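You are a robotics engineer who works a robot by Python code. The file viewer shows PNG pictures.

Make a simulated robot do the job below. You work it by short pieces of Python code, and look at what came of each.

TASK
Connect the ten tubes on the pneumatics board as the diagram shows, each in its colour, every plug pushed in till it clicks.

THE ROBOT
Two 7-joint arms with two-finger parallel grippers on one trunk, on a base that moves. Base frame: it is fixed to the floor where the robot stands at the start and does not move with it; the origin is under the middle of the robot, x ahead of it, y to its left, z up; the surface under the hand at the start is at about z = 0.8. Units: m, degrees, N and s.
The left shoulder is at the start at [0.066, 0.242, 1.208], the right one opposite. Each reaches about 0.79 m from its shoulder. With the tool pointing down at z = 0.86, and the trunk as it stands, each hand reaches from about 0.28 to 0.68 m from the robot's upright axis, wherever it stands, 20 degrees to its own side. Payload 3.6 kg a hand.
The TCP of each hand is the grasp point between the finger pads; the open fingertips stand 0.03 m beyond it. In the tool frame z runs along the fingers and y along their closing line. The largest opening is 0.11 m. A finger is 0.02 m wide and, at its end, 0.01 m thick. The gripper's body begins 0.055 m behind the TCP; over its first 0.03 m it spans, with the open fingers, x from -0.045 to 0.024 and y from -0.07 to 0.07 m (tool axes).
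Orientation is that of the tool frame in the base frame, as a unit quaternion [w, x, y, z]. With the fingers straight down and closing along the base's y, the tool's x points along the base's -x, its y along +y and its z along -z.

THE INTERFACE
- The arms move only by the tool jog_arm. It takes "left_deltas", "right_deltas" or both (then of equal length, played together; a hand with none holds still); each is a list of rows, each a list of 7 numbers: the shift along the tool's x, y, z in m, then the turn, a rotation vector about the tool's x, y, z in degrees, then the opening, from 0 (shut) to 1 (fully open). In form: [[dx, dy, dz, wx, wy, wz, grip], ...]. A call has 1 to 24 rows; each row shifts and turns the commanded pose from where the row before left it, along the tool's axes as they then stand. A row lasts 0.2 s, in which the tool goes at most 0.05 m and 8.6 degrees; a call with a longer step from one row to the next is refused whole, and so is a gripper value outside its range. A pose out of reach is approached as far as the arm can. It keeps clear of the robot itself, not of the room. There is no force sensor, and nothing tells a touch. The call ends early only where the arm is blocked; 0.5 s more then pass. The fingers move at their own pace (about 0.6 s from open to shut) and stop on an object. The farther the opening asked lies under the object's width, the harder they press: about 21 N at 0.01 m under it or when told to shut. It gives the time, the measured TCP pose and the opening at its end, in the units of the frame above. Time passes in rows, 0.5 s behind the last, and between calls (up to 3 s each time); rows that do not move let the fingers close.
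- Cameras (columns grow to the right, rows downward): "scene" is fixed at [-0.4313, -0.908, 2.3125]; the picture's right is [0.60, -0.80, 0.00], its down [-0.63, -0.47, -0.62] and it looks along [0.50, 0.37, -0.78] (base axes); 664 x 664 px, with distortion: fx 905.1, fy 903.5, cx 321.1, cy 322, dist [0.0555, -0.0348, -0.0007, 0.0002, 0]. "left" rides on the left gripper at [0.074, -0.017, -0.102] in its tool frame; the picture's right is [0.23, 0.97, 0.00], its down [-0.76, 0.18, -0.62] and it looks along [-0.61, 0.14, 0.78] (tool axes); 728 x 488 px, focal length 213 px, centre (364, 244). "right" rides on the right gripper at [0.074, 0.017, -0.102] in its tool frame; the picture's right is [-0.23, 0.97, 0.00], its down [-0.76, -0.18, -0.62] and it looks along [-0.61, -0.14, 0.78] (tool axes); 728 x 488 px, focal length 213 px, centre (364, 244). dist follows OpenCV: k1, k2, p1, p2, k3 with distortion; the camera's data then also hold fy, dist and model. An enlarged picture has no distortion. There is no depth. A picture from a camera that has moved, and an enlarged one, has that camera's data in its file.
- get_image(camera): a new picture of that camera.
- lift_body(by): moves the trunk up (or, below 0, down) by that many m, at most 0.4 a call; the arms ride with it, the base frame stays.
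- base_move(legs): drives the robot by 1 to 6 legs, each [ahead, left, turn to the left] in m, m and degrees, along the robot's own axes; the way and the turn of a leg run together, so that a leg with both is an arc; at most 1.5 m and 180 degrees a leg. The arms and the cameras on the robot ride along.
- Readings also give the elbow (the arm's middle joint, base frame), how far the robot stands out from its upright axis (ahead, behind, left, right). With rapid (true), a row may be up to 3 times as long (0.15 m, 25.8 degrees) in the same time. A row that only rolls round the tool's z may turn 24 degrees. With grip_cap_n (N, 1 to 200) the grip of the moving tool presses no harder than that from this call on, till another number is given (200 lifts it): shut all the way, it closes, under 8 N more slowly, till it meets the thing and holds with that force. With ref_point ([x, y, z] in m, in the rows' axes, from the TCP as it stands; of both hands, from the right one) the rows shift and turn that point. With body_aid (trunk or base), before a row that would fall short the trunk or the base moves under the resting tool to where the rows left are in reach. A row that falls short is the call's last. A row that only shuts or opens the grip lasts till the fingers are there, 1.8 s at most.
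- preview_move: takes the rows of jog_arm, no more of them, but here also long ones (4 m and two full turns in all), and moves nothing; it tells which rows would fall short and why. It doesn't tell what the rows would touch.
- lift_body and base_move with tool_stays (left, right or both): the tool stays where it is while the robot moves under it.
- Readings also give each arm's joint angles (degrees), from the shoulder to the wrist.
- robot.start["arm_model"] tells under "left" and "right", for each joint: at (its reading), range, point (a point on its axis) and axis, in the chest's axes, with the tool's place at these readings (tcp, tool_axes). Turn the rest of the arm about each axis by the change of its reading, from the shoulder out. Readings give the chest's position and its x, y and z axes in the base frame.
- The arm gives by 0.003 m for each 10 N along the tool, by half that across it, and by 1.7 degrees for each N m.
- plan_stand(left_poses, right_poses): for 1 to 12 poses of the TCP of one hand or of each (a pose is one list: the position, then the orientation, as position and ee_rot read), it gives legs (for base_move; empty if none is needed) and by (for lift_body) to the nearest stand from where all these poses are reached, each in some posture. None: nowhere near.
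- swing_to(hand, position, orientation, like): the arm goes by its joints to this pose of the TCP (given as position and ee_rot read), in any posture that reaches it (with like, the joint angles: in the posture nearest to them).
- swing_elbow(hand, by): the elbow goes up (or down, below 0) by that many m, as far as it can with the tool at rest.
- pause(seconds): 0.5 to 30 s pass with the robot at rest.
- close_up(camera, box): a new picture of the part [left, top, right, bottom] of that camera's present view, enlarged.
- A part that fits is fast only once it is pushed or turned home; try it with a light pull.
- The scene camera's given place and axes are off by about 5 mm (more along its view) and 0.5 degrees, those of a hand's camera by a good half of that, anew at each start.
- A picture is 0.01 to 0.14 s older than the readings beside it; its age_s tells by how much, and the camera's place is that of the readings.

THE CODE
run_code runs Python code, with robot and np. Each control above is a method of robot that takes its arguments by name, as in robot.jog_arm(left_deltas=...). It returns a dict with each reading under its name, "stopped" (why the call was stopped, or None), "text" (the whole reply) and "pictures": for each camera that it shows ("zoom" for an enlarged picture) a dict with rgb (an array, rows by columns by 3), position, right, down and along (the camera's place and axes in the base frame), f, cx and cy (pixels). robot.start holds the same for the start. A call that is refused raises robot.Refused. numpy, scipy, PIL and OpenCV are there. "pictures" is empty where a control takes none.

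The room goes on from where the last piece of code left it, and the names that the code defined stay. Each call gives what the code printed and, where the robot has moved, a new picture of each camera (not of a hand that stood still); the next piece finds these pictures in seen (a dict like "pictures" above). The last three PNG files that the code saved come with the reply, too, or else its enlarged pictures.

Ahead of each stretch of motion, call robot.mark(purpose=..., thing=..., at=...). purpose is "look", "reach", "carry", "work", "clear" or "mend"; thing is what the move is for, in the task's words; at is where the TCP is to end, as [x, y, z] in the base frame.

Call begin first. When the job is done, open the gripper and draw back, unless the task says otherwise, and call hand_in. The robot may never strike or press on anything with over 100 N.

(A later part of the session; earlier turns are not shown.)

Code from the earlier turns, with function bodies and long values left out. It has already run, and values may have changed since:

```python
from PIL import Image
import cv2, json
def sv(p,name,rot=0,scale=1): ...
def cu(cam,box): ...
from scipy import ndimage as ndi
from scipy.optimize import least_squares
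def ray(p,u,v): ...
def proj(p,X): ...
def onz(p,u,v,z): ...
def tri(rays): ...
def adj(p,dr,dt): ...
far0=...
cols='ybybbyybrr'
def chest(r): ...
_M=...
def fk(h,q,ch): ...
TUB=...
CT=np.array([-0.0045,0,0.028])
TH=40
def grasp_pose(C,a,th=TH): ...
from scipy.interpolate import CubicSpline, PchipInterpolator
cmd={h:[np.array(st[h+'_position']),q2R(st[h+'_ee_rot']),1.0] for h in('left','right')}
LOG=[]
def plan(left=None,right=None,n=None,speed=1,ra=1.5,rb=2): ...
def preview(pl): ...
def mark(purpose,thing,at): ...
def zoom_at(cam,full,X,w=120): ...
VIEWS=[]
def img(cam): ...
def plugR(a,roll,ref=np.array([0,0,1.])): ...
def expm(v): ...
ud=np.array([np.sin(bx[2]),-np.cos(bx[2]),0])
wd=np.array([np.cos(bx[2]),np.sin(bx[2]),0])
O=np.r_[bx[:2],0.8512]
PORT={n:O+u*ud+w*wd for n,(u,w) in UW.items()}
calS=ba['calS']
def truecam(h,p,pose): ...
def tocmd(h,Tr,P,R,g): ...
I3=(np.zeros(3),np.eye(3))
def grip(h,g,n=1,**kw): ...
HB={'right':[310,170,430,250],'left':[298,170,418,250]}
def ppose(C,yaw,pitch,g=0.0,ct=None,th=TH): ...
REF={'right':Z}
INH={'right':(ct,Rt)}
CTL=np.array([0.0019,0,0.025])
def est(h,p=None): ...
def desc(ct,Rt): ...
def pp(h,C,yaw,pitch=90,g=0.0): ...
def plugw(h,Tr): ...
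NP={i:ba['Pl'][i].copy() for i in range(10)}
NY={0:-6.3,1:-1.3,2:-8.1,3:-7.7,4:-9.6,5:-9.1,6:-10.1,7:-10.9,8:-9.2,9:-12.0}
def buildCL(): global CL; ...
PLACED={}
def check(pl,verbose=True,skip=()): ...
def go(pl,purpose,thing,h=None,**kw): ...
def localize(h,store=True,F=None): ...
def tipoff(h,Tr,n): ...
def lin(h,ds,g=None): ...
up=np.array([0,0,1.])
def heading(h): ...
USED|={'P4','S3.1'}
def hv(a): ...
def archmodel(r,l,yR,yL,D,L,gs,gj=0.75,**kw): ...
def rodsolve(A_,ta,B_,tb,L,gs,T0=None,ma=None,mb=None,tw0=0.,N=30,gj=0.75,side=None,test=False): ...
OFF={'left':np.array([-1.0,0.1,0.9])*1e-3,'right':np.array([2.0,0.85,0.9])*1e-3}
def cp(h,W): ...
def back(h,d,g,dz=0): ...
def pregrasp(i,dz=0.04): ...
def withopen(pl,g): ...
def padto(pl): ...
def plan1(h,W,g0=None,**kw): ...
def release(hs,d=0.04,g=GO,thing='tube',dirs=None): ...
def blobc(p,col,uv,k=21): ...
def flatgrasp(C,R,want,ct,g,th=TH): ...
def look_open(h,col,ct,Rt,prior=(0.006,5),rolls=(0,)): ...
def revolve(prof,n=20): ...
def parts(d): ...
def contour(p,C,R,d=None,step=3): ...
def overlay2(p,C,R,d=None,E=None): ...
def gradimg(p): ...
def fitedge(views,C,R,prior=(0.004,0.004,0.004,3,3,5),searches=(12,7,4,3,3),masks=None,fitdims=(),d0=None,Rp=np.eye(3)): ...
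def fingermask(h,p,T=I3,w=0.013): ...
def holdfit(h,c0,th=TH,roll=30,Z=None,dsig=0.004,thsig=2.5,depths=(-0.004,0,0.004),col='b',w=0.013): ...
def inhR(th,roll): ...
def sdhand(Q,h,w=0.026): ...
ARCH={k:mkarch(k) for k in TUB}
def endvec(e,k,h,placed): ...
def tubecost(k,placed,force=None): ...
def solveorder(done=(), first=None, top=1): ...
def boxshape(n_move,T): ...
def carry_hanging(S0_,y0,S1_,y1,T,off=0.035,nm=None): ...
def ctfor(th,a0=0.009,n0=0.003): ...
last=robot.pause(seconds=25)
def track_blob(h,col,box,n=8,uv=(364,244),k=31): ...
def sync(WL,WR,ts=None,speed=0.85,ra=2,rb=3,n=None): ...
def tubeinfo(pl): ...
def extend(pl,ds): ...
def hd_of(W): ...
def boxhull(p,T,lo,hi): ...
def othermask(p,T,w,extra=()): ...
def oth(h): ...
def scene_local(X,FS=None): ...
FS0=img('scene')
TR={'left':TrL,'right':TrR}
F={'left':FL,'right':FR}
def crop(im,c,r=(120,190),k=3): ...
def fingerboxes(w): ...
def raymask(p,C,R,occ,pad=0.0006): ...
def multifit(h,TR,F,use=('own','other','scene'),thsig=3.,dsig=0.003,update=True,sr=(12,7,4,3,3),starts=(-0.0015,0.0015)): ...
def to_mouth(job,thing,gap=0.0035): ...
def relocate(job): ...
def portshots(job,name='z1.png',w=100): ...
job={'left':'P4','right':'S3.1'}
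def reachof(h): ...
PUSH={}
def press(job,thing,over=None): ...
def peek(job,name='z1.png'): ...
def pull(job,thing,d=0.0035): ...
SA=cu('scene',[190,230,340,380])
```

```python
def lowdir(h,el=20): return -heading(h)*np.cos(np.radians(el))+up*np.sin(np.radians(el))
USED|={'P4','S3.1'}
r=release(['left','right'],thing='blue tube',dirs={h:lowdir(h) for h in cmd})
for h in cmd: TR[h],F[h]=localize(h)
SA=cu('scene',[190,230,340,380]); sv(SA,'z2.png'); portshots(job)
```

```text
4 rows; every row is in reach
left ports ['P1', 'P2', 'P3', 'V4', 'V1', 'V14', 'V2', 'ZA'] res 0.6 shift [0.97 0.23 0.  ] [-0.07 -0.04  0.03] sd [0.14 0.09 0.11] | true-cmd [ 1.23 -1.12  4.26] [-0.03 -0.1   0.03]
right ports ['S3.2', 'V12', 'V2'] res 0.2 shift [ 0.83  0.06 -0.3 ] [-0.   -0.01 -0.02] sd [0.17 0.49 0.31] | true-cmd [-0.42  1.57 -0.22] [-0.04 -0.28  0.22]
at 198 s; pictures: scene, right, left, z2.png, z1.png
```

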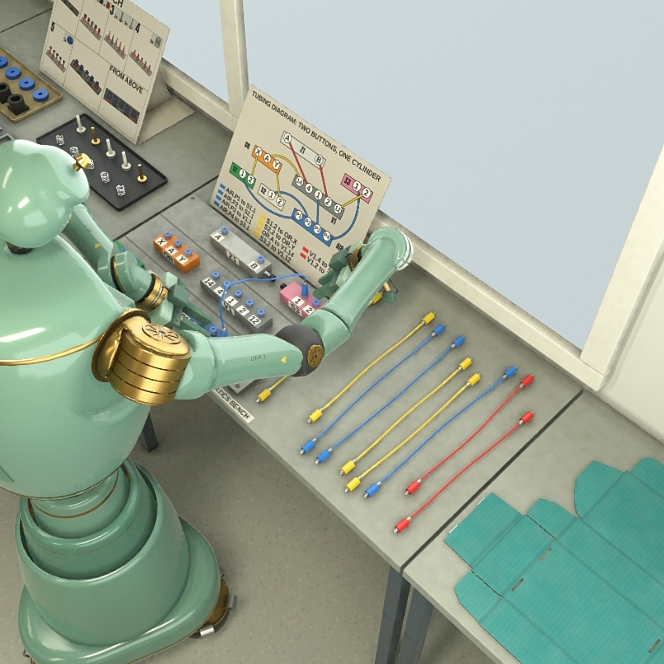

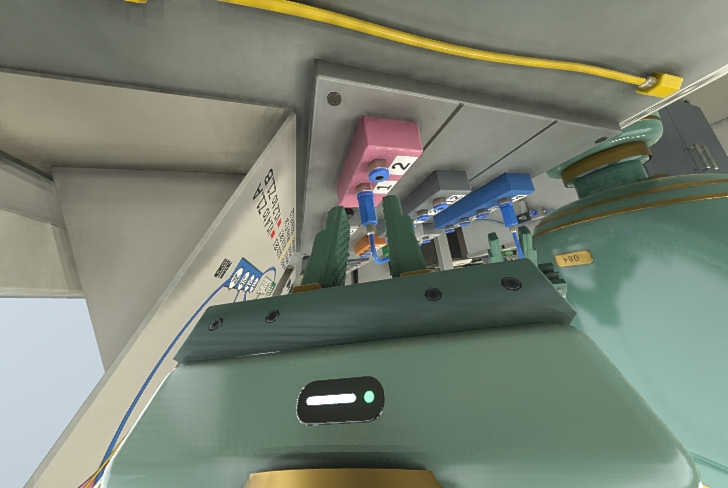

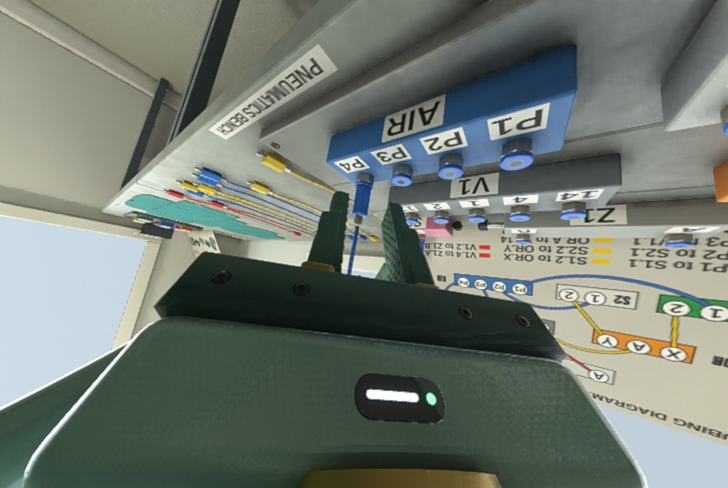

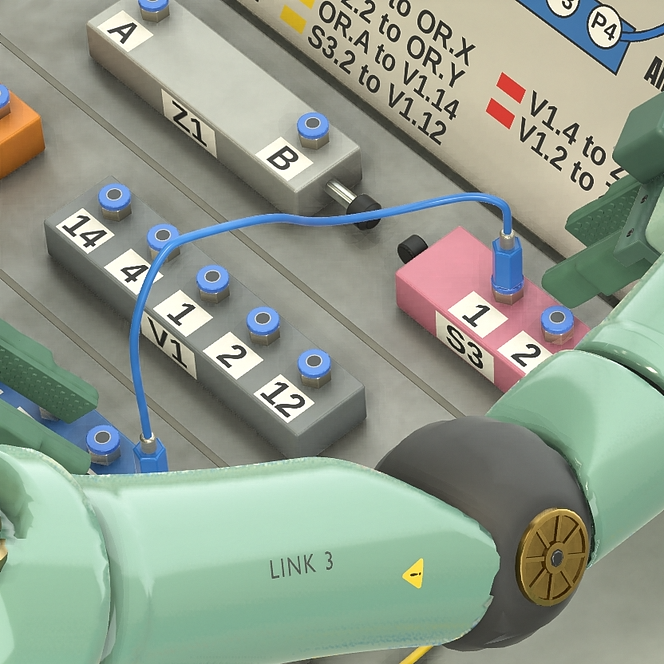

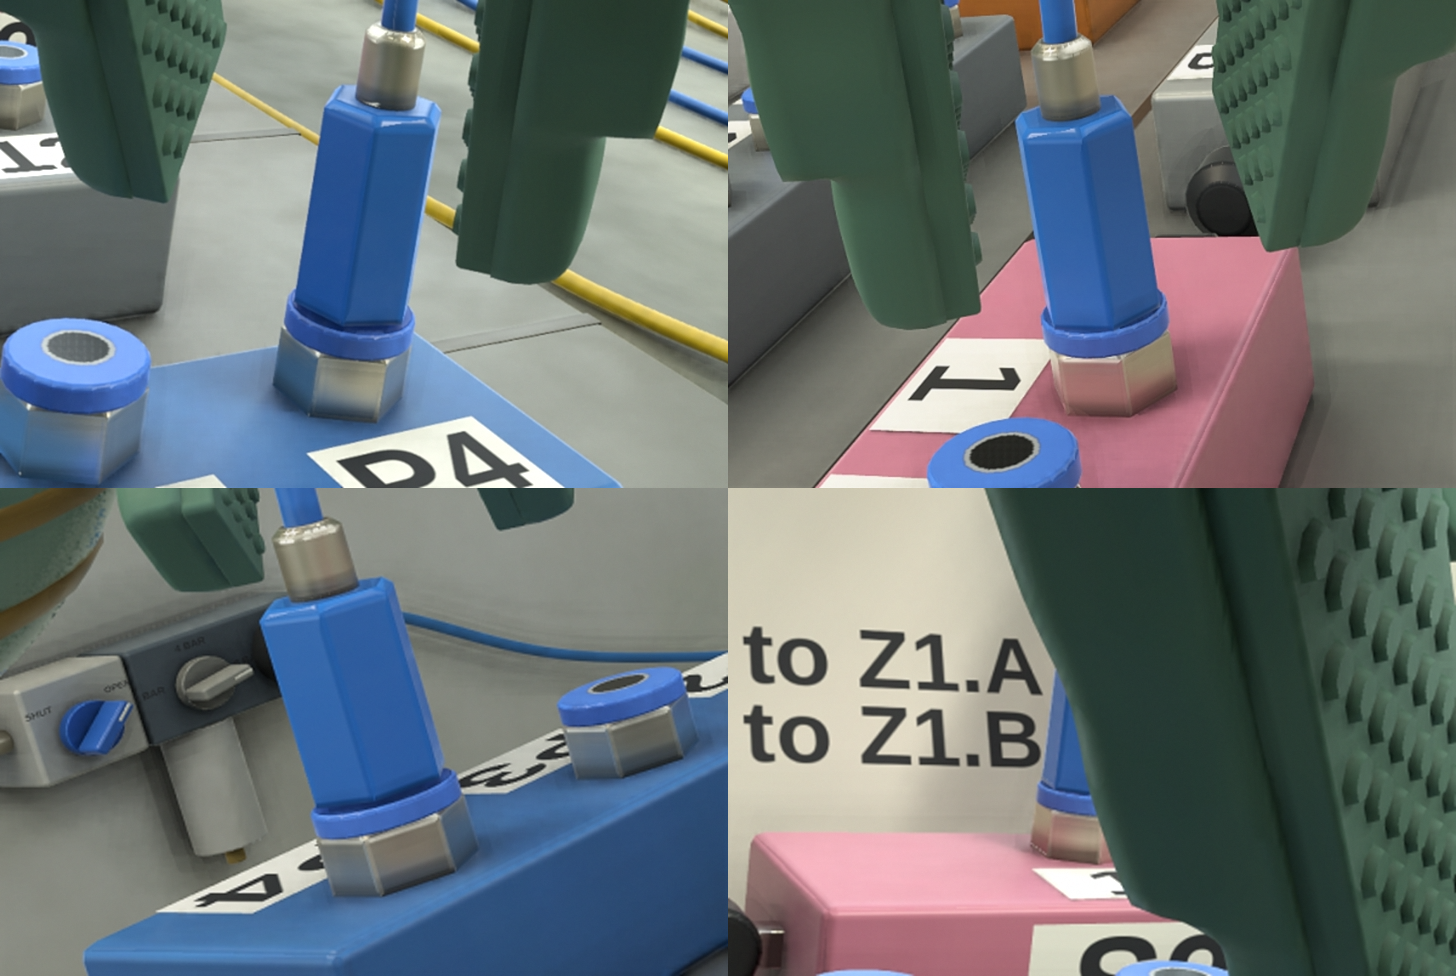

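```python
from scipy.spatial import cKDTree
def densify(P,step=1.0):
    P=np.array(P,float); s=np.r_[0,np.cumsum(np.linalg.norm(np.diff(P,axis=0),axis=1))]; t=np.arange(0,s[-1],step)
    return PchipInterpolator(s,P)(t)
def recon(a,b,L,traces,init=None,N=28,smooth=3.):
    """traces: [(camera, polyline, full)]; every traced point should lie on the projected curve"""
    A_=PORT[a]+0.034*up;B_=PORT[b]+0.034*up
    X0=init if init is not None else rodsolve(A_,up,B_,-up,L,300,N=N)[0]; N=len(X0)-1
    TRc=[(p,densify(P,np.linalg.norm(np.diff(np.array(P,float),axis=0),axis=1).sum()/(40 if full else 14)),full) for p,P,full in traces]
    def seg(Q,U):
        d=U[1:]-U[:-1]; t=np.clip(((Q[:,None]-U[None,:-1])*d[None]).sum(-1)/((d*d).sum(1)+1e-9),0,1); return np.linalg.norm(Q[:,None]-U[None,:-1]-t[...,None]*d[None],axis=-1).min(1)
    def f(x):
        X=np.vstack([A_,x.reshape(-1,3),B_]); D=np.diff(X,axis=0); l=np.linalg.norm(D,axis=1); T=np.vstack([up,D/l[:,None],-up])
        r=[(l-L/N)/0.0004,(np.diff(T,axis=0)*smooth*np.r_[2,np.ones(N-1),2][:,None]).ravel()]
        for p,Q,full in TRc:
            z=(X-p['position'])@p['along']; ok=z>0.02; U=proj(p,X[ok]); k=np.median(z[ok])/p['f']/0.001
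            r.append(seg(Q,U)*k)
            if full: r.append(seg(proj(p,X),Q)*k*0.7)
        return np.concatenate(r)
    s=least_squares(f,X0[1:-1].ravel(),x_scale=0.003,max_nfev=60); X=np.vstack([A_,s.x.reshape(-1,3),B_]); print('cost',round(s.cost,1))
    return X
def setplaced(k,X):
    CURVE[k]=X; a,b=TUB[k]; PLACED[k]=np.vstack([densify(X,0.006),[PORT[e]+z*up for e in(a,b) for z in(.005,.015,.025)]])
CURVE={}
def uwz(X): return np.c_[(X-O)@ud,(X-O)@wd,X[:,2]-O[2]]*1e3
trS=[(148,437),(141,400),(135,350),(138,310),(150,275),(165,250),(180,239),(220,226),(265,217),(300,220),(340,219),(380,212),(420,203),(460,197),(490,199),(505,210),(508,232)]
SAt=adj(SA,*calS)
X=recon('P4','S3.1',0.356,[(SAt,trS,True),(truecam('right',F['right'],TR['right']),[(371,234),(374,250),(380,260),(388,261)],False),(truecam('right',F['right'],TR['right']),[(514,234),(521,256)],False),(truecam('left',F['left'],TR['left']),[(357,229),(353,252),(350,274)],False)])
print(uwz(X)[::2].round(0).T); setplaced('B4',X)
def drawtubes(p,name=None):
    im=np.ascontiguousarray(p['rgb']).copy()
    for k,X in CURVE.items():
        X=densify(X,0.004); X=X[(X-p['position'])@p['along']>0.02]
        for q in proj(p,X): 
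            if np.abs(q).max()<3000: cv2.circle(im,tuple(np.round(q).astype(int).tolist()),1,(255,0,255),-1)
    if name: Image.fromarray(im).save(name)
    return im
_=drawtubes(SAt,'z1.png')
```

```text
cost 10.8
[[108. 108. 105. 101. 100. 110. 125. 140. 149. 150. 149. 146. 141. 135. 132.]
 [ -0.  -1.   1.   8.  21.  39.  59.  78. 101. 124. 146. 164. 181. 195. 200.]
 [ 34.  59.  85. 109. 130. 145. 150. 146. 138. 127. 114.  97.  78.  58.  34.]]
at 198 s; pictures: z1.png
```

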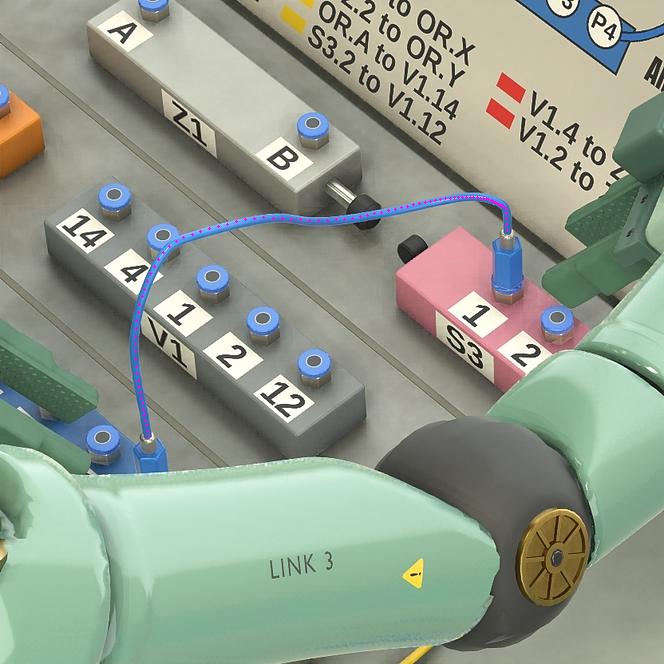

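```python
OFF['left']=np.array([0.3,0.,1.8])*1e-3; OFF['right']=np.array([0.3,1.3,-0.2])*1e-3
WR=[cp('right',ppose([0.52,-0.255,0.925],80,70,0.28)),cp('right',ppose([0.40,-0.255,0.905],25,25,0.28)),pregrasp(0)]
WL=[cp('left',ppose([0.35,-0.045,0.96],-62,90,0.3,CTL)),cp('left',ppose([0.44,-0.04,1.07],-70,90,0.36,CTL))]
pl=padto({'right':plan1('right',WR),'left':plan1('left',WL,speed=0.6)})
_=check(pl); _=preview(pl)
```

```text
hand-hand [231, 240, 248, 248, 234, 214, 198, 184, 169, 156, 146, 135, 126, 121, 120, 124, 133, 148, 162, 167]
  left tubes 25 32 37 41 44 48 54 63 75 84 88 88 88 88 88 88 88 88 88 88
  left wrist dist 0.288..0.362
  right tubes 28 45 61 74 81 80 71 62 54 46 39 32 26 20 15 10B4 22 26 24 25
  right wrist dist 0.410..0.559
20 rows; every row is in reach
at 198 s; pictures: scene
```

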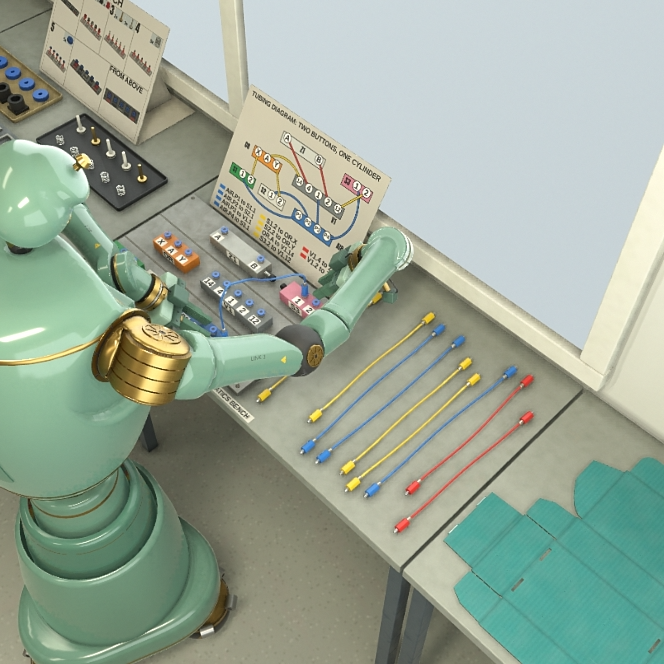

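```python
WR=[cp('right',ppose([0.52,-0.26,0.925],75,72,0.28)),cp('right',ppose([0.40,-0.27,0.905],12,30,0.28)),pregrasp(0)]
pl=padto({'right':plan1('right',WR),'left':plan1('left',WL,speed=0.6)})
o=check(pl)
if min(x[2][0] for x in o)>0.018:
    r=go(pl,'reach','yellow tube, near plug')
    for h in cmd: TR[h],F[h]=localize(h)
    ims=[drawtubes(truecam(h,F[h],TR[h])) for h in cmd]; Image.fromarray(np.vstack(ims)).save('z1.png')
```

```text
hand-hand [231, 240, 249, 251, 242, 225, 210, 198, 189, 180, 172, 165, 161, 160, 158, 156, 152, 152, 157, 164, 167]
  left tubes 25 32 37 41 44 48 54 63 75 84 88 88 88 88 88 88 88 88 88 88 88
  left wrist dist 0.288..0.362
  right tubes 28 44 59 73 81 84 84 76 68 62 56 51 47 45 43 41 36 32 38 27 25
  right wrist dist 0.400..0.559
21 rows; every row is in reach
t 202.4 rows 21
right P [ 0.3411 -0.2336  0.8678] meas-cmd mm [ 0.14  1.18 -0.09] rot [-0.25 -0.09  0.34] w 0.03 q [  64   43  -81   88  156 -136  105]
left P [ 0.4334 -0.0256  1.0911] meas-cmd mm [-1.3   0.67  2.53] rot [-0.19  0.25 -0.16] w 0.0395 q [ 96  30 -83 118  98 -68  39]
left ports ['V1', 'V2', 'V12', 'ZB'] res 0.5 shift [1.24 0.85 0.35] [-0.01 -0.03  0.15] sd [0.39 0.41 0.32] | true-cmd [-0.04  0.95  2.72] [-0.17  0.17  0.08]
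right ports ['P3'] res 0.1 shift [0.77 0.05 0.02] [ 0.   -0.   -0.03] sd [0.32 0.68 0.64] | true-cmd [0.9  1.53 0.22] [-0.27 -0.09  0.27]
at 202 s; pictures: scene, right, left, z1.png
```

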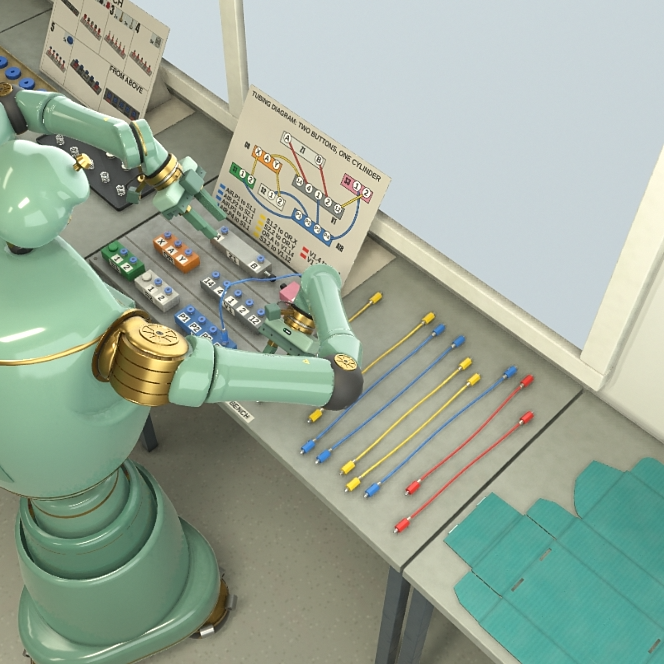

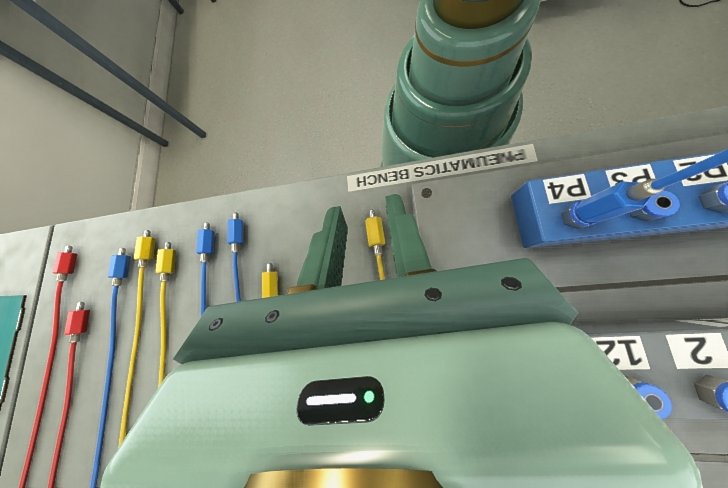

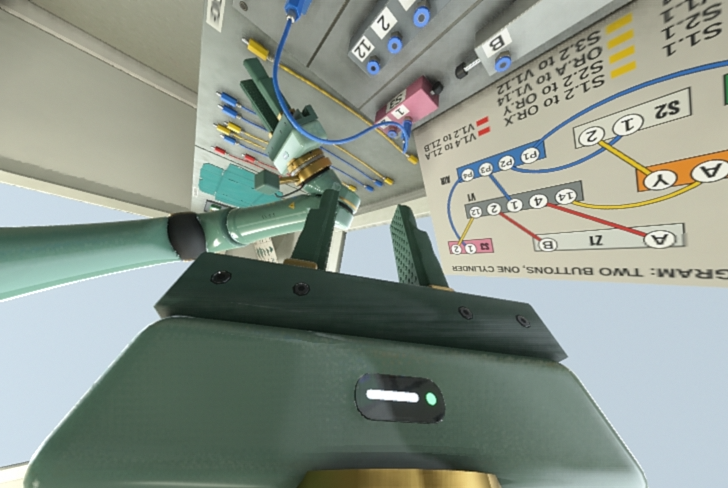

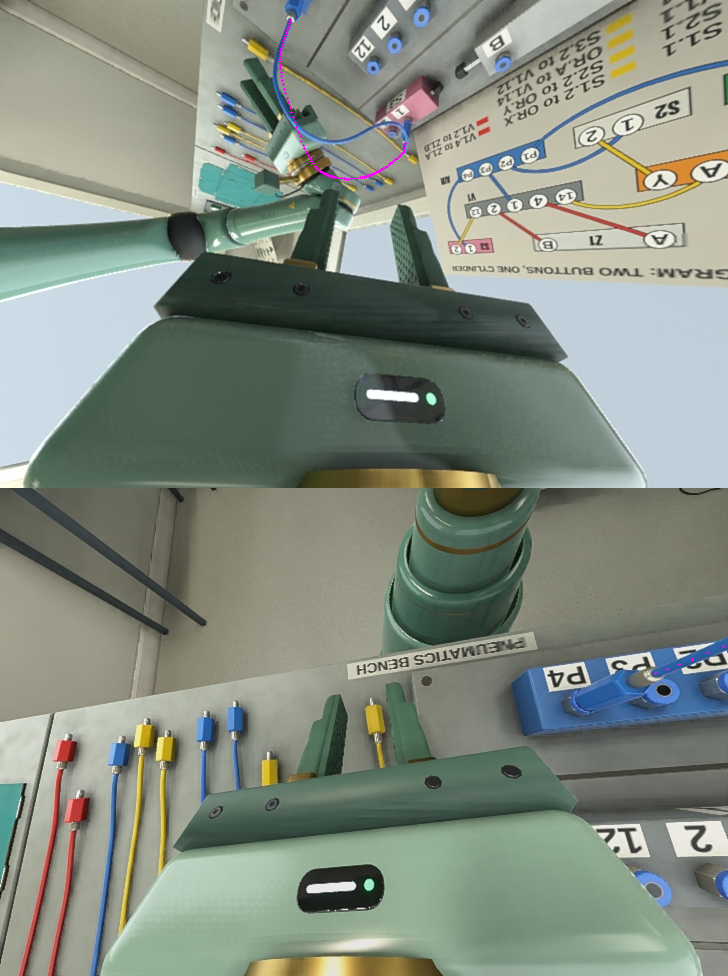

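```python
ZL_=cu('left',[230,0,470,165]); sv(ZL_,'z1.png')
Z=cu('right',[315,190,435,270]); Zh=truecam('right',Z,I3)
def tablefit(i,Z=None):
    T=TR['right']; Z=Z or zoom_at('right',truecam('right',F['right'],T),NP[i],120); Zt=truecam('right',Z,T)
    c0=onz(Zt,*blobc(Z,cols[i],proj(Zt,NP[i]),41),NP[i][2])
    c,R,inf=fitedge([Zt],c0,plugR(-hv(NY[i]),0),prior=(.003,.003,.002,.1,3,.1),searches=(12,7,4,3))
    print('plug',c,'was',NP[i],'yaw %.1f'%np.degrees(np.arctan2(-R[1,2],-R[0,2])),'inl %.2f'%inf['inl'],'sd z %.2f'%(inf['sd'][2]*1e3))
    return c,R,overlay2(Zt,c,R)
c,R,im=tablefit(0); Image.fromarray(im).save('z2.png')
```

```text
plug [ 0.3229 -0.2308  0.8061] was [ 0.3228 -0.2314  0.8062] yaw -6.5 inl 0.87 sd z 0.30
at 202 s; pictures: z1.png, z2.png
```

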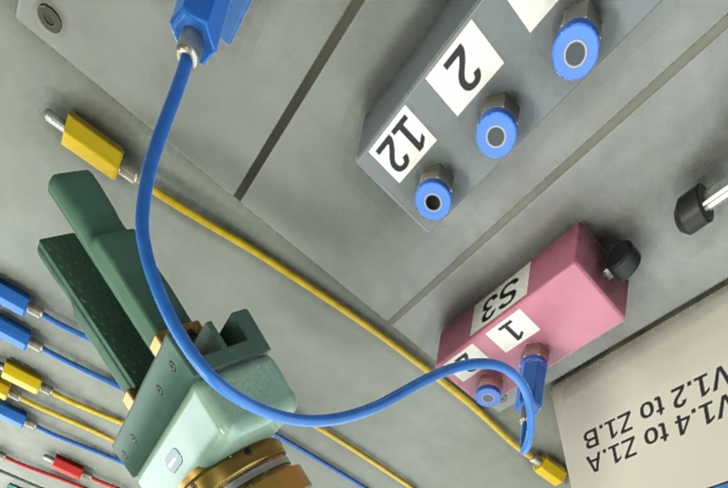

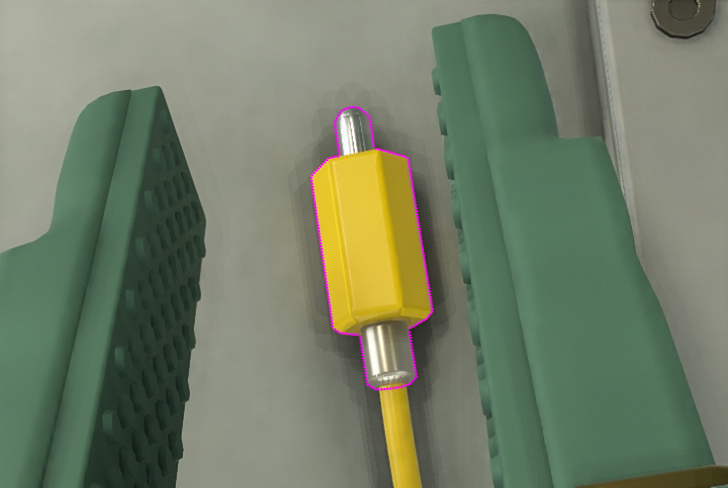

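```python
trL=[(186,58),(165,120),(148,175),(142,220),(148,265),(170,322),(205,372),(250,405),(300,420),(345,416),(390,400),(430,378),(465,365),(495,364),(518,378),(529,405),(530,435),(525,452),(524,425)]
ZLt=truecam('left',ZL_,TR['left'])
# start from point matches along both traces
dS=densify(trS,6); dL=densify(trL,6)
RS=[ray(SAt,*q) for q in dS]; RL_=[ray(ZLt,*q) for q in dL]
def raydist(a,b): n=np.cross(a[1],b[1]); return abs((a[0]-b[0])@n)/np.linalg.norm(n)
def match(RA,RB):
    C=np.array([[raydist(a,b) for b in RB] for a in RA]); D=np.full((len(RA)+1,len(RB)+1),1e9); D[0,0]=0
    for i in range(len(RA)):
        for j in range(len(RB)): D[i+1,j+1]=C[i,j]+min(D[i,j],D[i,j+1]+2e-4,D[i+1,j]+2e-4)
    i,j=len(RA),len(RB); P=[]
    while i>0 and j>0:
        P.append(tri([RA[i-1],RB[j-1]])[0]); k=np.argmin([D[i-1,j-1],D[i-1,j]+2e-4,D[i,j-1]+2e-4]); i,j=(i-1,j-1) if k==0 else((i-1,j) if k==1 else(i,j-1))
    P=ndi.gaussian_filter1d(np.array(P[::-1]),3,axis=0,mode='nearest'); s=np.r_[0,np.cumsum(np.linalg.norm(np.diff(P,axis=0),axis=1)+1e-9)]
    return np.array([np.interp(np.linspace(0,s[-1],29),s,P[:,k]) for k in range(3)]).T,s[-1]
X0,Ln=match(RS,RL_); print(Ln)
X=recon('P4','S3.1',0.356,[(SAt,trS,True),(ZLt,trL,True)],init=X0,smooth=2); print(uwz(X)[::2].round(0).T); setplaced('B4',X)
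ARCH['B4']=PLACED['B4']; buildCL(); solveorder(done=('B4',)); solveorder(done=('B4',),first='Y4')
Image.fromarray(np.hstack([drawtubes(SAt)[100:588],drawtubes(ZLt)])).save('z1.png')
```

```text
0.3323209378760369
cost 12.5
[[108. 108. 108. 106. 103. 104. 107. 106. 103.  95.  94.  98. 109. 128. 132.]
 [ -0.  -1.  -1.   3.  16.  38.  62.  82.  99. 115. 134. 157. 179. 195. 200.]
 [ 34.  59.  84. 109. 130. 138. 130. 116.  98.  80.  64.  54.  54.  57.  34.]]
total 14.31
  Y4 0.71  L V12 -90 cl 0.014 dev 49   R S3.2 120 cl 0.019 dev 19  D 150 twist -98
  R2 3.81  L ZB -100 cl 0.050 dev 52   R V2 -30 cl 0.001 dev 57  D 150 twist -35
  B3 0.87  L V1 -110 cl 0.021 dev 58   R P3 -10 cl 0.010 dev 21  D 90 twist -52
  Y2 0.14  L Y -100 cl 0.050 dev 60   R S2.2 50 cl 0.021 dev 30  D 90 twist 0
  Y3 1.78  L ORA -70 cl 0.017 dev 29   R V14 10 cl 0.007 dev 70  D 150 twist -70
  R1 1.94  L ZA -80 cl 0.020 dev 58   R V4 -10 cl 0.010 dev 51  D 150 twist -23
  B2 2.35  L S2.1 -80 cl 0.017 dev 19   R P2 0 cl 0.007 dev 80  D 150 twist -90
  Y1 0.38  L X -120 cl 0.019 dev 64   R S1.2 10 cl 0.023 dev 14  D 90 twist -10
  B1 2.33  L S1.1 -80 cl 0.017 dev 19   R P1 0 cl 0.007 dev 80  D 150 twist -90
total 14.31
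  Y4 0.71  L V12 -90 cl 0.014 dev 49   R S3.2 120 cl 0.019 dev 19  D 150 twist -98
  R2 3.81  L ZB -100 cl 0.050 dev 52   R V2 -30 cl 0.001 dev 57  D 150 twist -35
  B3 0.87  L V1 -110 cl 0.021 dev 58   R P3 -10 cl 0.010 dev 21  D 90 twist -52
  Y2 0.14  L Y -100 cl 0.050 dev 60   R S2.2 50 cl 0.021 dev 30  D 90 twist 0
  Y3 1.78  L ORA -70 cl 0.017 dev 29   R V14 10 cl 0.007 dev 70  D 150 twist -70
  R1 1.94  L ZA -80 cl 0.020 dev 58   R V4 -10 cl 0.010 dev 51  D 150 twist -23
  B2 2.35  L S2.1 -80 cl 0.017 dev 19   R P2 0 cl 0.007 dev 80  D 150 twist -90
  Y1 0.38  L X -120 cl 0.019 dev 64   R S1.2 10 cl 0.023 dev 14  D 90 twist -10
  B1 2.33  L S1.1 -80 cl 0.017 dev 19   R P1 0 cl 0.007 dev 80  D 150 twist -90
at 202 s; pictures: z1.png
```

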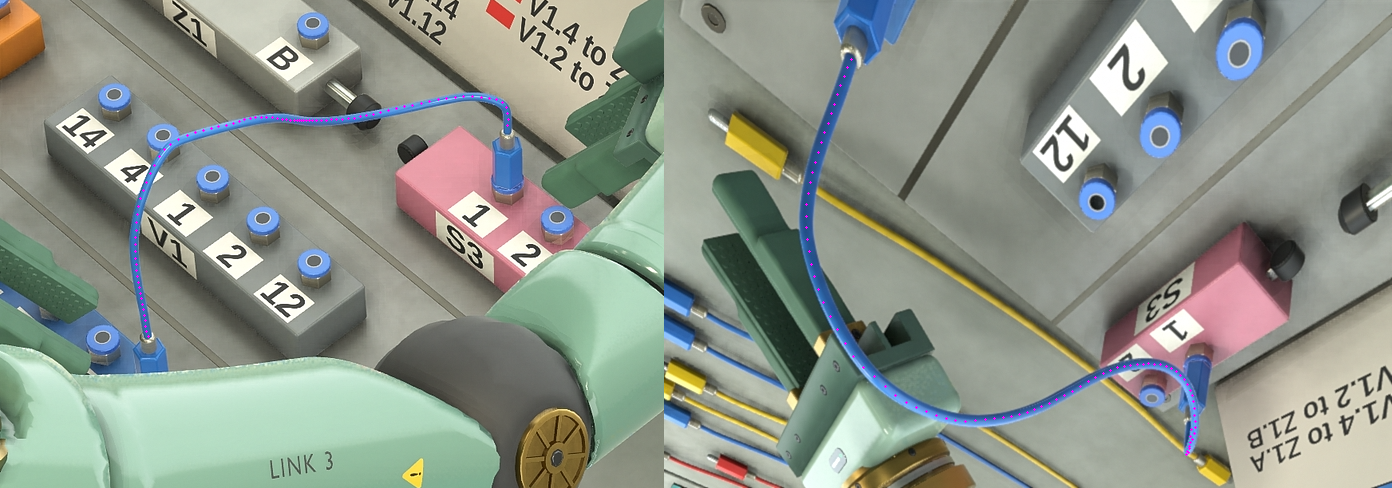

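```python
CN={'y':'yellow','b':'blue','r':'red'}
def grasp_table(i,c,R):
    a=R[:,2].copy(); a[2]=0; a/=np.linalg.norm(a); Pg,Rg=grasp_pose(c,a); thing=CN[cols[i]]+' tube, near plug'
    go(plan(right=[tocmd('right',TR['right'],Pg,Rg,0.27)],speed=0.45),'reach',thing,quiet=True)
    Z=cu('right',HB['right']); Zh=truecam('right',Z,I3); R0=Rg.T@R; c0=onz_tool(Zh,blobc(Z,cols[i],proj(Zh,CT),41))
    t=np.radians(TH); ct,Rt,inf=fitedge([Zh],c0,R0,prior=(.003,.003,.003,.3,.5,.3),searches=(14,7,4,3))
    n=np.array([np.cos(t),0,-np.sin(t)]); depth=(ct-np.array([-.01,0,.03]))@n
    print('open:',desc(ct,Rt),'inl %.2f'%inf['inl'],'fingertip below axis %.1f mm'%(depth*1e3))
    im=overlay2(Zh,ct,Rt)
    if not(inf['inl']>0.6 and abs(ct[1])<0.004 and 0.0035<depth<0.0068): Image.fromarray(im).save('z1.png'); raise RuntimeError('check the pinch')
    mark('reach',thing,Pg); grip('right',0.0,quiet=True); print('width',last['right_width'])
    ct=ct.copy(); ct[1]=0.0001; INH['right']=(ct,inhR(TH,0)); Z=cu('right',HB['right']); REF['right']=Z
    Image.fromarray(np.hstack([im,overlay2(truecam('right',Z,I3),*INH['right'])])).save('z1.png')
def onz_tool(Zh,uv):
    o,d=ray(Zh,*uv); return o+d*np.linalg.norm(CT-o)
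grasp_table(0,c,R)
```

```text
4 rows; every row is in reach
open: c [-3.84 -0.87 26.58] theta 40.0 side -0.0 roll 0.4 inl 0.91 fingertip below axis 6.9 mm
Traceback (most recent call last):
  File "code89", line 17, in <module>
    grasp_table(0,c,R)
    ~~~~~~~~~~~^^^^^^^
  File "code89", line 11, in grasp_table
    if not(inf['inl']>0.6 and abs(ct[1])<0.004 and 0.0035<depth<0.0068): Image.fromarray(im).save('z1.png'); raise RuntimeError('check the pinch')
                                                                                                             ^^^^^^^^^^^^^^^^^^^^^^^^^^^^^^^^^^^^^
RuntimeError: check the pinch
at 203 s; pictures: scene, right, z1.png
```

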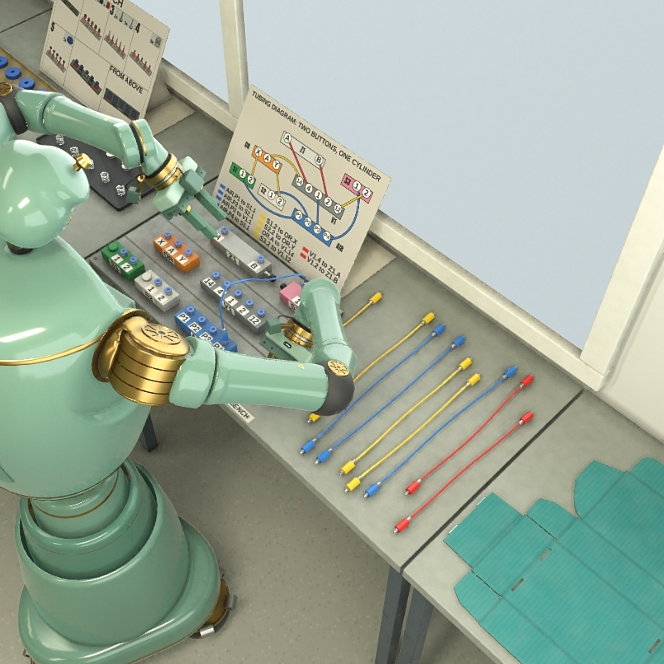

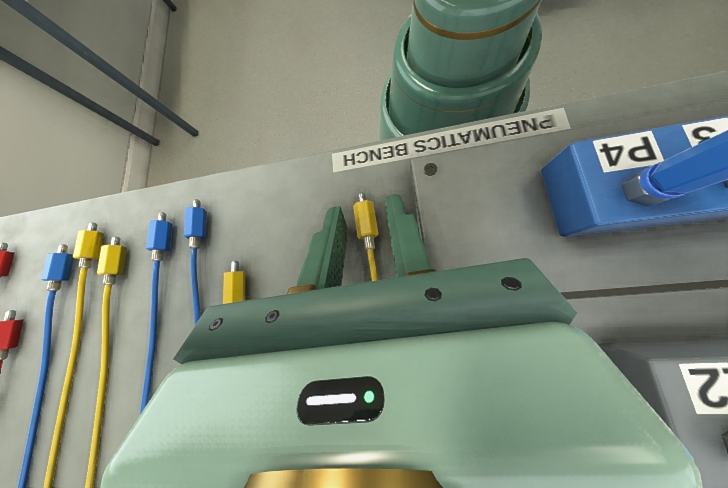

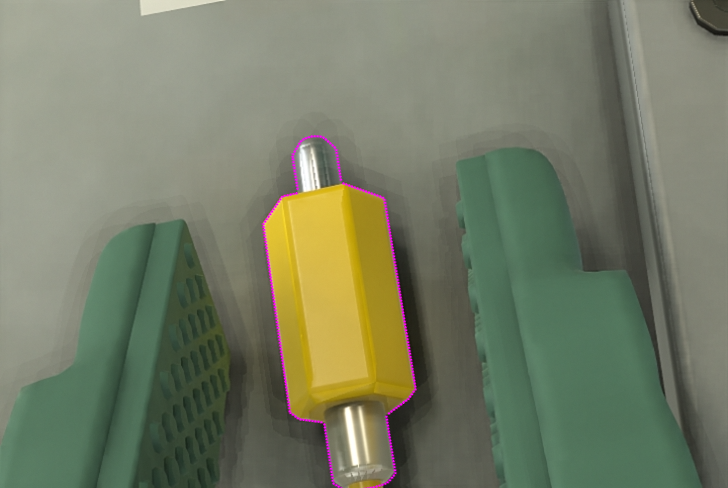

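```python
def grasp_table(i,c,R):
    a=R[:,2].copy(); a[2]=0; a/=np.linalg.norm(a); Pg,Rg=grasp_pose(c+0.0004*up,a); thing=CN[cols[i]]+' tube, near plug'
    go(plan(right=[tocmd('right',TR['right'],Pg,Rg,0.27)],speed=0.45),'reach',thing,quiet=True); close_table(i,Rg.T@R)
def close_table(i,R0):
    thing=CN[cols[i]]+' tube, near plug'
    Z=cu('right',HB['right']); Zh=truecam('right',Z,I3); c0=onz_tool(Zh,blobc(Z,cols[i],proj(Zh,CT),41))
    t=np.radians(TH); ct,Rt,inf=fitedge([Zh],c0,R0,prior=(.003,.003,.003,.3,.5,.3),searches=(14,7,4,3))
    n=np.array([np.cos(t),0,-np.sin(t)]); depth=(ct-np.array([-.01,0,.03]))@n
    print('open:',desc(ct,Rt),'inl %.2f'%inf['inl'],'fingertip below axis %.1f mm'%(depth*1e3))
    im=overlay2(Zh,ct,Rt)
    if not(inf['inl']>0.6 and abs(ct[1])<0.004 and 0.0035<depth<0.008): Image.fromarray(im).save('z1.png'); raise RuntimeError('check the pinch')
    mark('reach',thing,cmd['right'][0]); grip('right',0.0,quiet=True); print('width',last['right_width'])
    ct=ct.copy(); ct[1]=0.0001; INH['right']=(ct,inhR(TH,0)); Z=cu('right',HB['right']); REF['right']=Z
    Image.fromarray(np.hstack([im,overlay2(truecam('right',Z,I3),*INH['right'])])).save('z1.png')
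close_table(0,inhR(40,0))
FP={i:np.array([*far0[i],0.8065]) for i in range(10)}
# far plugs from the stored scene tiles
for i in range(10):
    for p in VIEWS[4]['tiles']:
        pt=adj(p,*calS); u=proj(pt,FP[i])
        if 60<u[0]<604 and 60<u[1]<604:
            FP[i]=onz(pt,*blobc(p,cols[i],u,23),0.8065); break
print({i:FP[i][:2].round(3) for i in FP},[round(np.linalg.norm(FP[i]-NP[i]),3) for i in FP])
DROP={'y':0.251,'r':0.251,'b':0.301}; PER={'y':1.06,'r':1.06,'b':1.15}
def liftplan(i,short=0.0,yend=None):
    n_=NP[i]; f=FP[i]; d=(f-n_); Ln=np.linalg.norm(d); d/=Ln; y0=NY[i]; yl=np.degrees(np.arctan2(d[1],d[0])); ye=yl if yend is None else yend
    tip=f+d*(0.0215-short); top=tip-0.035*hv(ye); zl=0.8+0.0215+DROP[cols[i]]; fe=f-d*0.0215; Lt=Ln-0.043
    W=[pp('right',n_+d*0.006+0.03*up,y0,6)]
    for an,rf,pit in((25,0.88,32),(52,0.78,62)):
        a=np.radians(an); W.append(pp('right',fe+Lt*rf*(-np.cos(a)*d+np.sin(a)*up)-0.0215*(np.cos(np.radians(pit))*d+np.sin(np.radians(pit))*up),yl+(ye-yl)*pit/90,pit))
    W.append(pp('right',np.r_[top[:2],zl-0.065],ye,90))
    p1=plan(right=W,speed=0.95,ra=1.5,rb=2.5)['right']
    zs=np.array([1,2,3,4,5,5.8,6.2])/6.2*0.061; P,R,g=p1[-1]
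    # start the slow rise while the arc ends
    p2=[(P+up*z,R,g) for z in zs]
    return {'right':p1+p2},np.r_[tip[:2],zl-0.004],ye
pl,Sx,ye=liftplan(0); _=check(pl); _=preview(pl); print(Sx,ye)
```

```text
open: c [-3.84 -0.87 26.58] theta 40.0 side -0.0 roll 0.4 inl 0.91 fingertip below axis 6.9 mm
width 0.0141
{0: array([ 0.664, -0.27 ]), 1: array([ 0.737, -0.306]), 2: array([ 0.684, -0.391]), 3: array([ 0.671, -0.425]), 4: array([ 0.669, -0.474]), 5: array([ 0.627, -0.514]), 6: array([ 0.603, -0.548]), 7: array([ 0.663, -0.598]), 8: array([ 0.664, -0.635]), 9: array([ 0.586, -0.676])} [np.float64(0.344), np.float64(0.394), np.float64(0.344), np.float64(0.394), np.float64(0.394), np.float64(0.343), np.float64(0.343), np.float64(0.394), np.float64(0.343), np.float64(0.343)]
 hand-hand [174, 153, 145, 144, 142, 139, 139, 139, 142, 148, 159, 167, 175, 178, 178, 178, 178, 179, 180, 182, 183]
  right tubes 70 70 70 70 70 74 82 91 102 109 113 130 136 138 143 149 155 162 168 173 176
  right wrist dist 0.373..0.477
21 rows; every row is in reach
[ 0.6858 -0.2725  1.0685] -6.45937228583132
at 204 s; pictures: scene, right, z1.png
```

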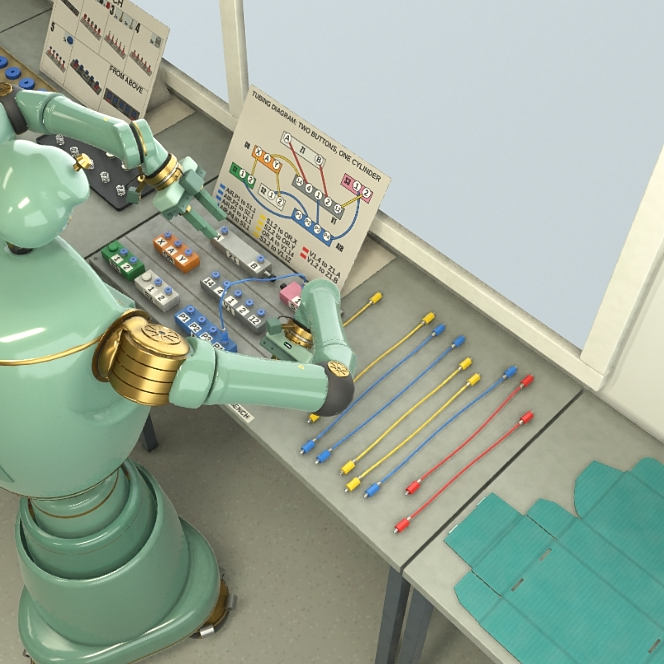

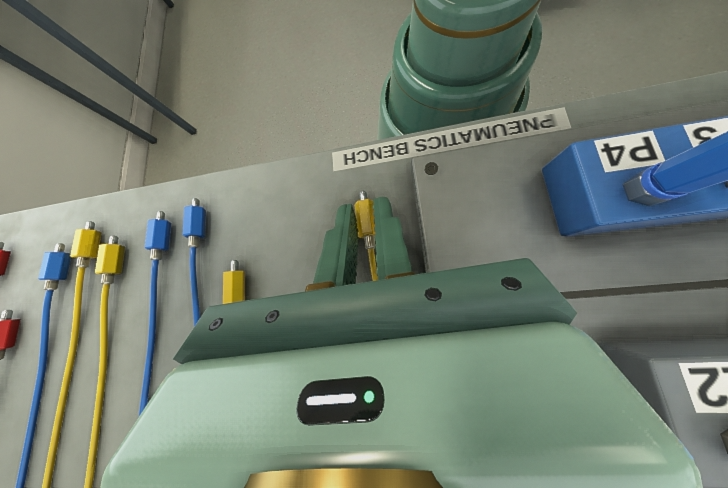

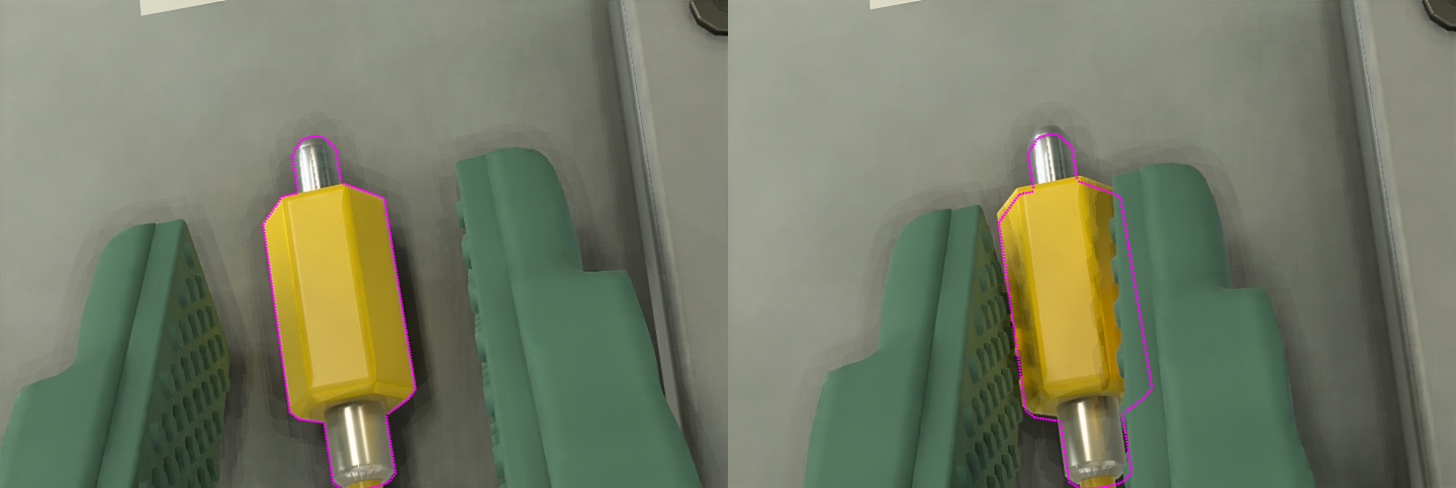

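```python
PLACED['sheet']=np.array([O*[1,1,0]+u*ud+(0.256+0.158*t)*wd+(0.802+0.253*t)*up for u in np.arange(-.26,.171,.0143) for t in np.linspace(0,1,22)])
o=check(pl)
if min(x[2][0] for x in o)>0.015:
    r=go(pl,'carry','yellow tube')
    sv(cu('scene',[300,220,420,340]),'z1.png'); sv(cu('left',[330,60,480,220]),'z2.png',180)
```

```text
hand-hand [174, 153, 145, 144, 142, 139, 139, 139, 142, 148, 159, 167, 175, 178, 178, 178, 178, 179, 180, 182, 183]
  right tubes 70 70 70 70 70 74 82 91 102 109 113 89 71 64 69 73 78 82 87 91 93
  right wrist dist 0.373..0.477
21 rows; every row is in reach
t 208.6 rows 21
right P [ 0.6294 -0.2668  1.0862] meas-cmd mm [-1.37  0.94 -0.39] rot [ 0.09 -0.07  0.51] w 0.0134 q [  71   38  -46   96   75 -108   79]
at 210 s; pictures: scene, right, z1.png, z2.png
```

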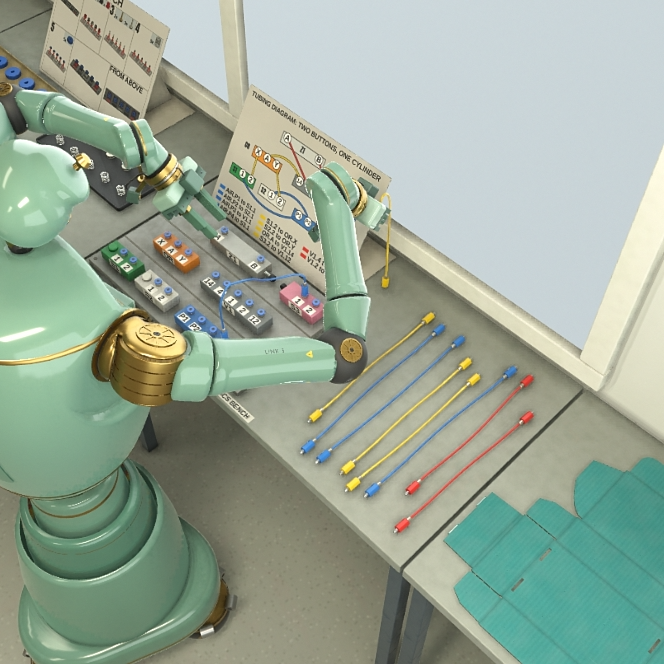

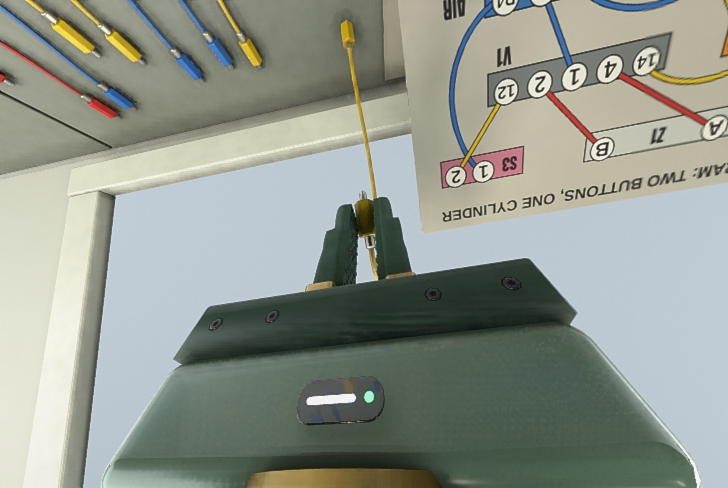

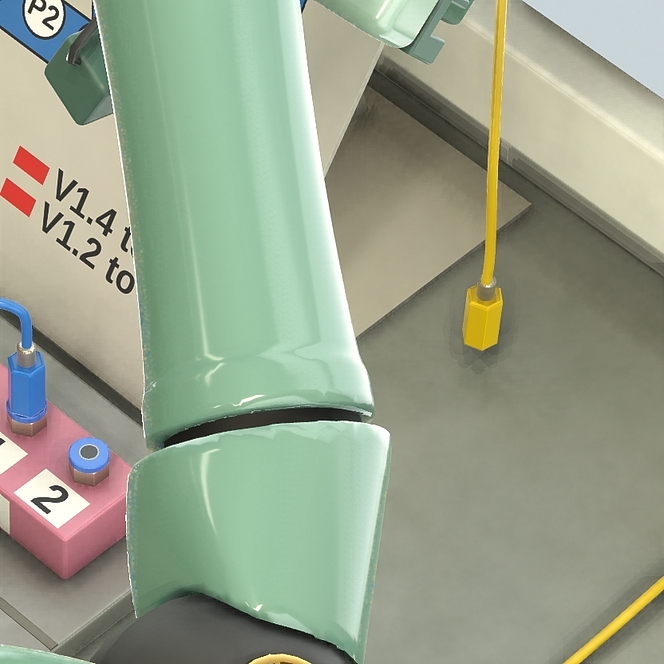

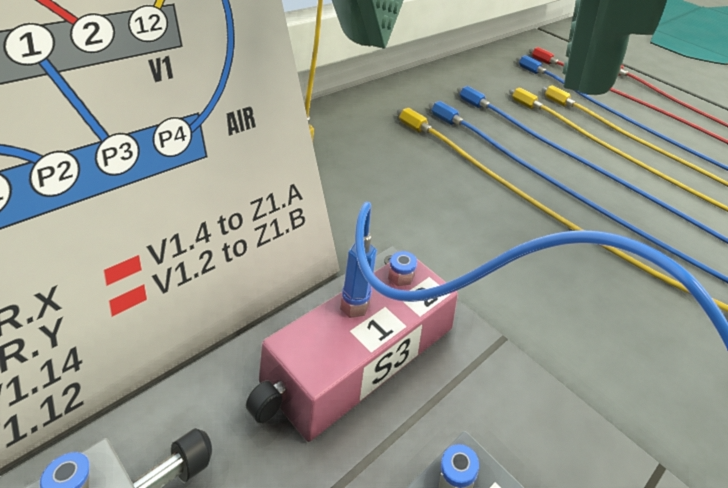

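```python
def hangpos(col,guess,cams=('right','scene'),n=1):
    out=[]
    for k in range(n):
        rs=[]
        for cam in cams:
            if cam=='scene': p=adj(zoom_at('scene',adj(FS0,*calS),guess,110),*calS)
            else: p=truecam(cam,zoom_at(cam,truecam(cam,F[cam],TR[cam]),guess,160),TR[cam])
            s=p['f']*0.009/((guess-p['position'])@p['along']); rs.append(ray(p,*blobc(p,col,proj(p,guess),int(s)//2*2+1)))
        X,e=tri(rs); out.append(X); print(X,np.round(e[0]*1e3,1))
    return np.array(out)
F['right']=img('right'); TR['right']=est('right',F['right'])
H=hangpos('y',np.array([0.69,-0.27,0.822]),n=3); print(Sx,plugw('right',TR['right'])[0])
Z=cu('right',HB['right']); Image.fromarray(np.hstack([REF['right']['rgb'],overlay2(truecam('right',Z,I3),*INH['right'])])).save('z1.png')
```

```text
[ 0.6969 -0.2679  0.8199] 0.1
[ 0.6969 -0.2679  0.8199] 0.1
[ 0.6969 -0.2679  0.8199] 0.1
[ 0.6858 -0.2725  1.0685] [ 0.6499 -0.2676  1.0688]
at 210 s; pictures: z1.png
```

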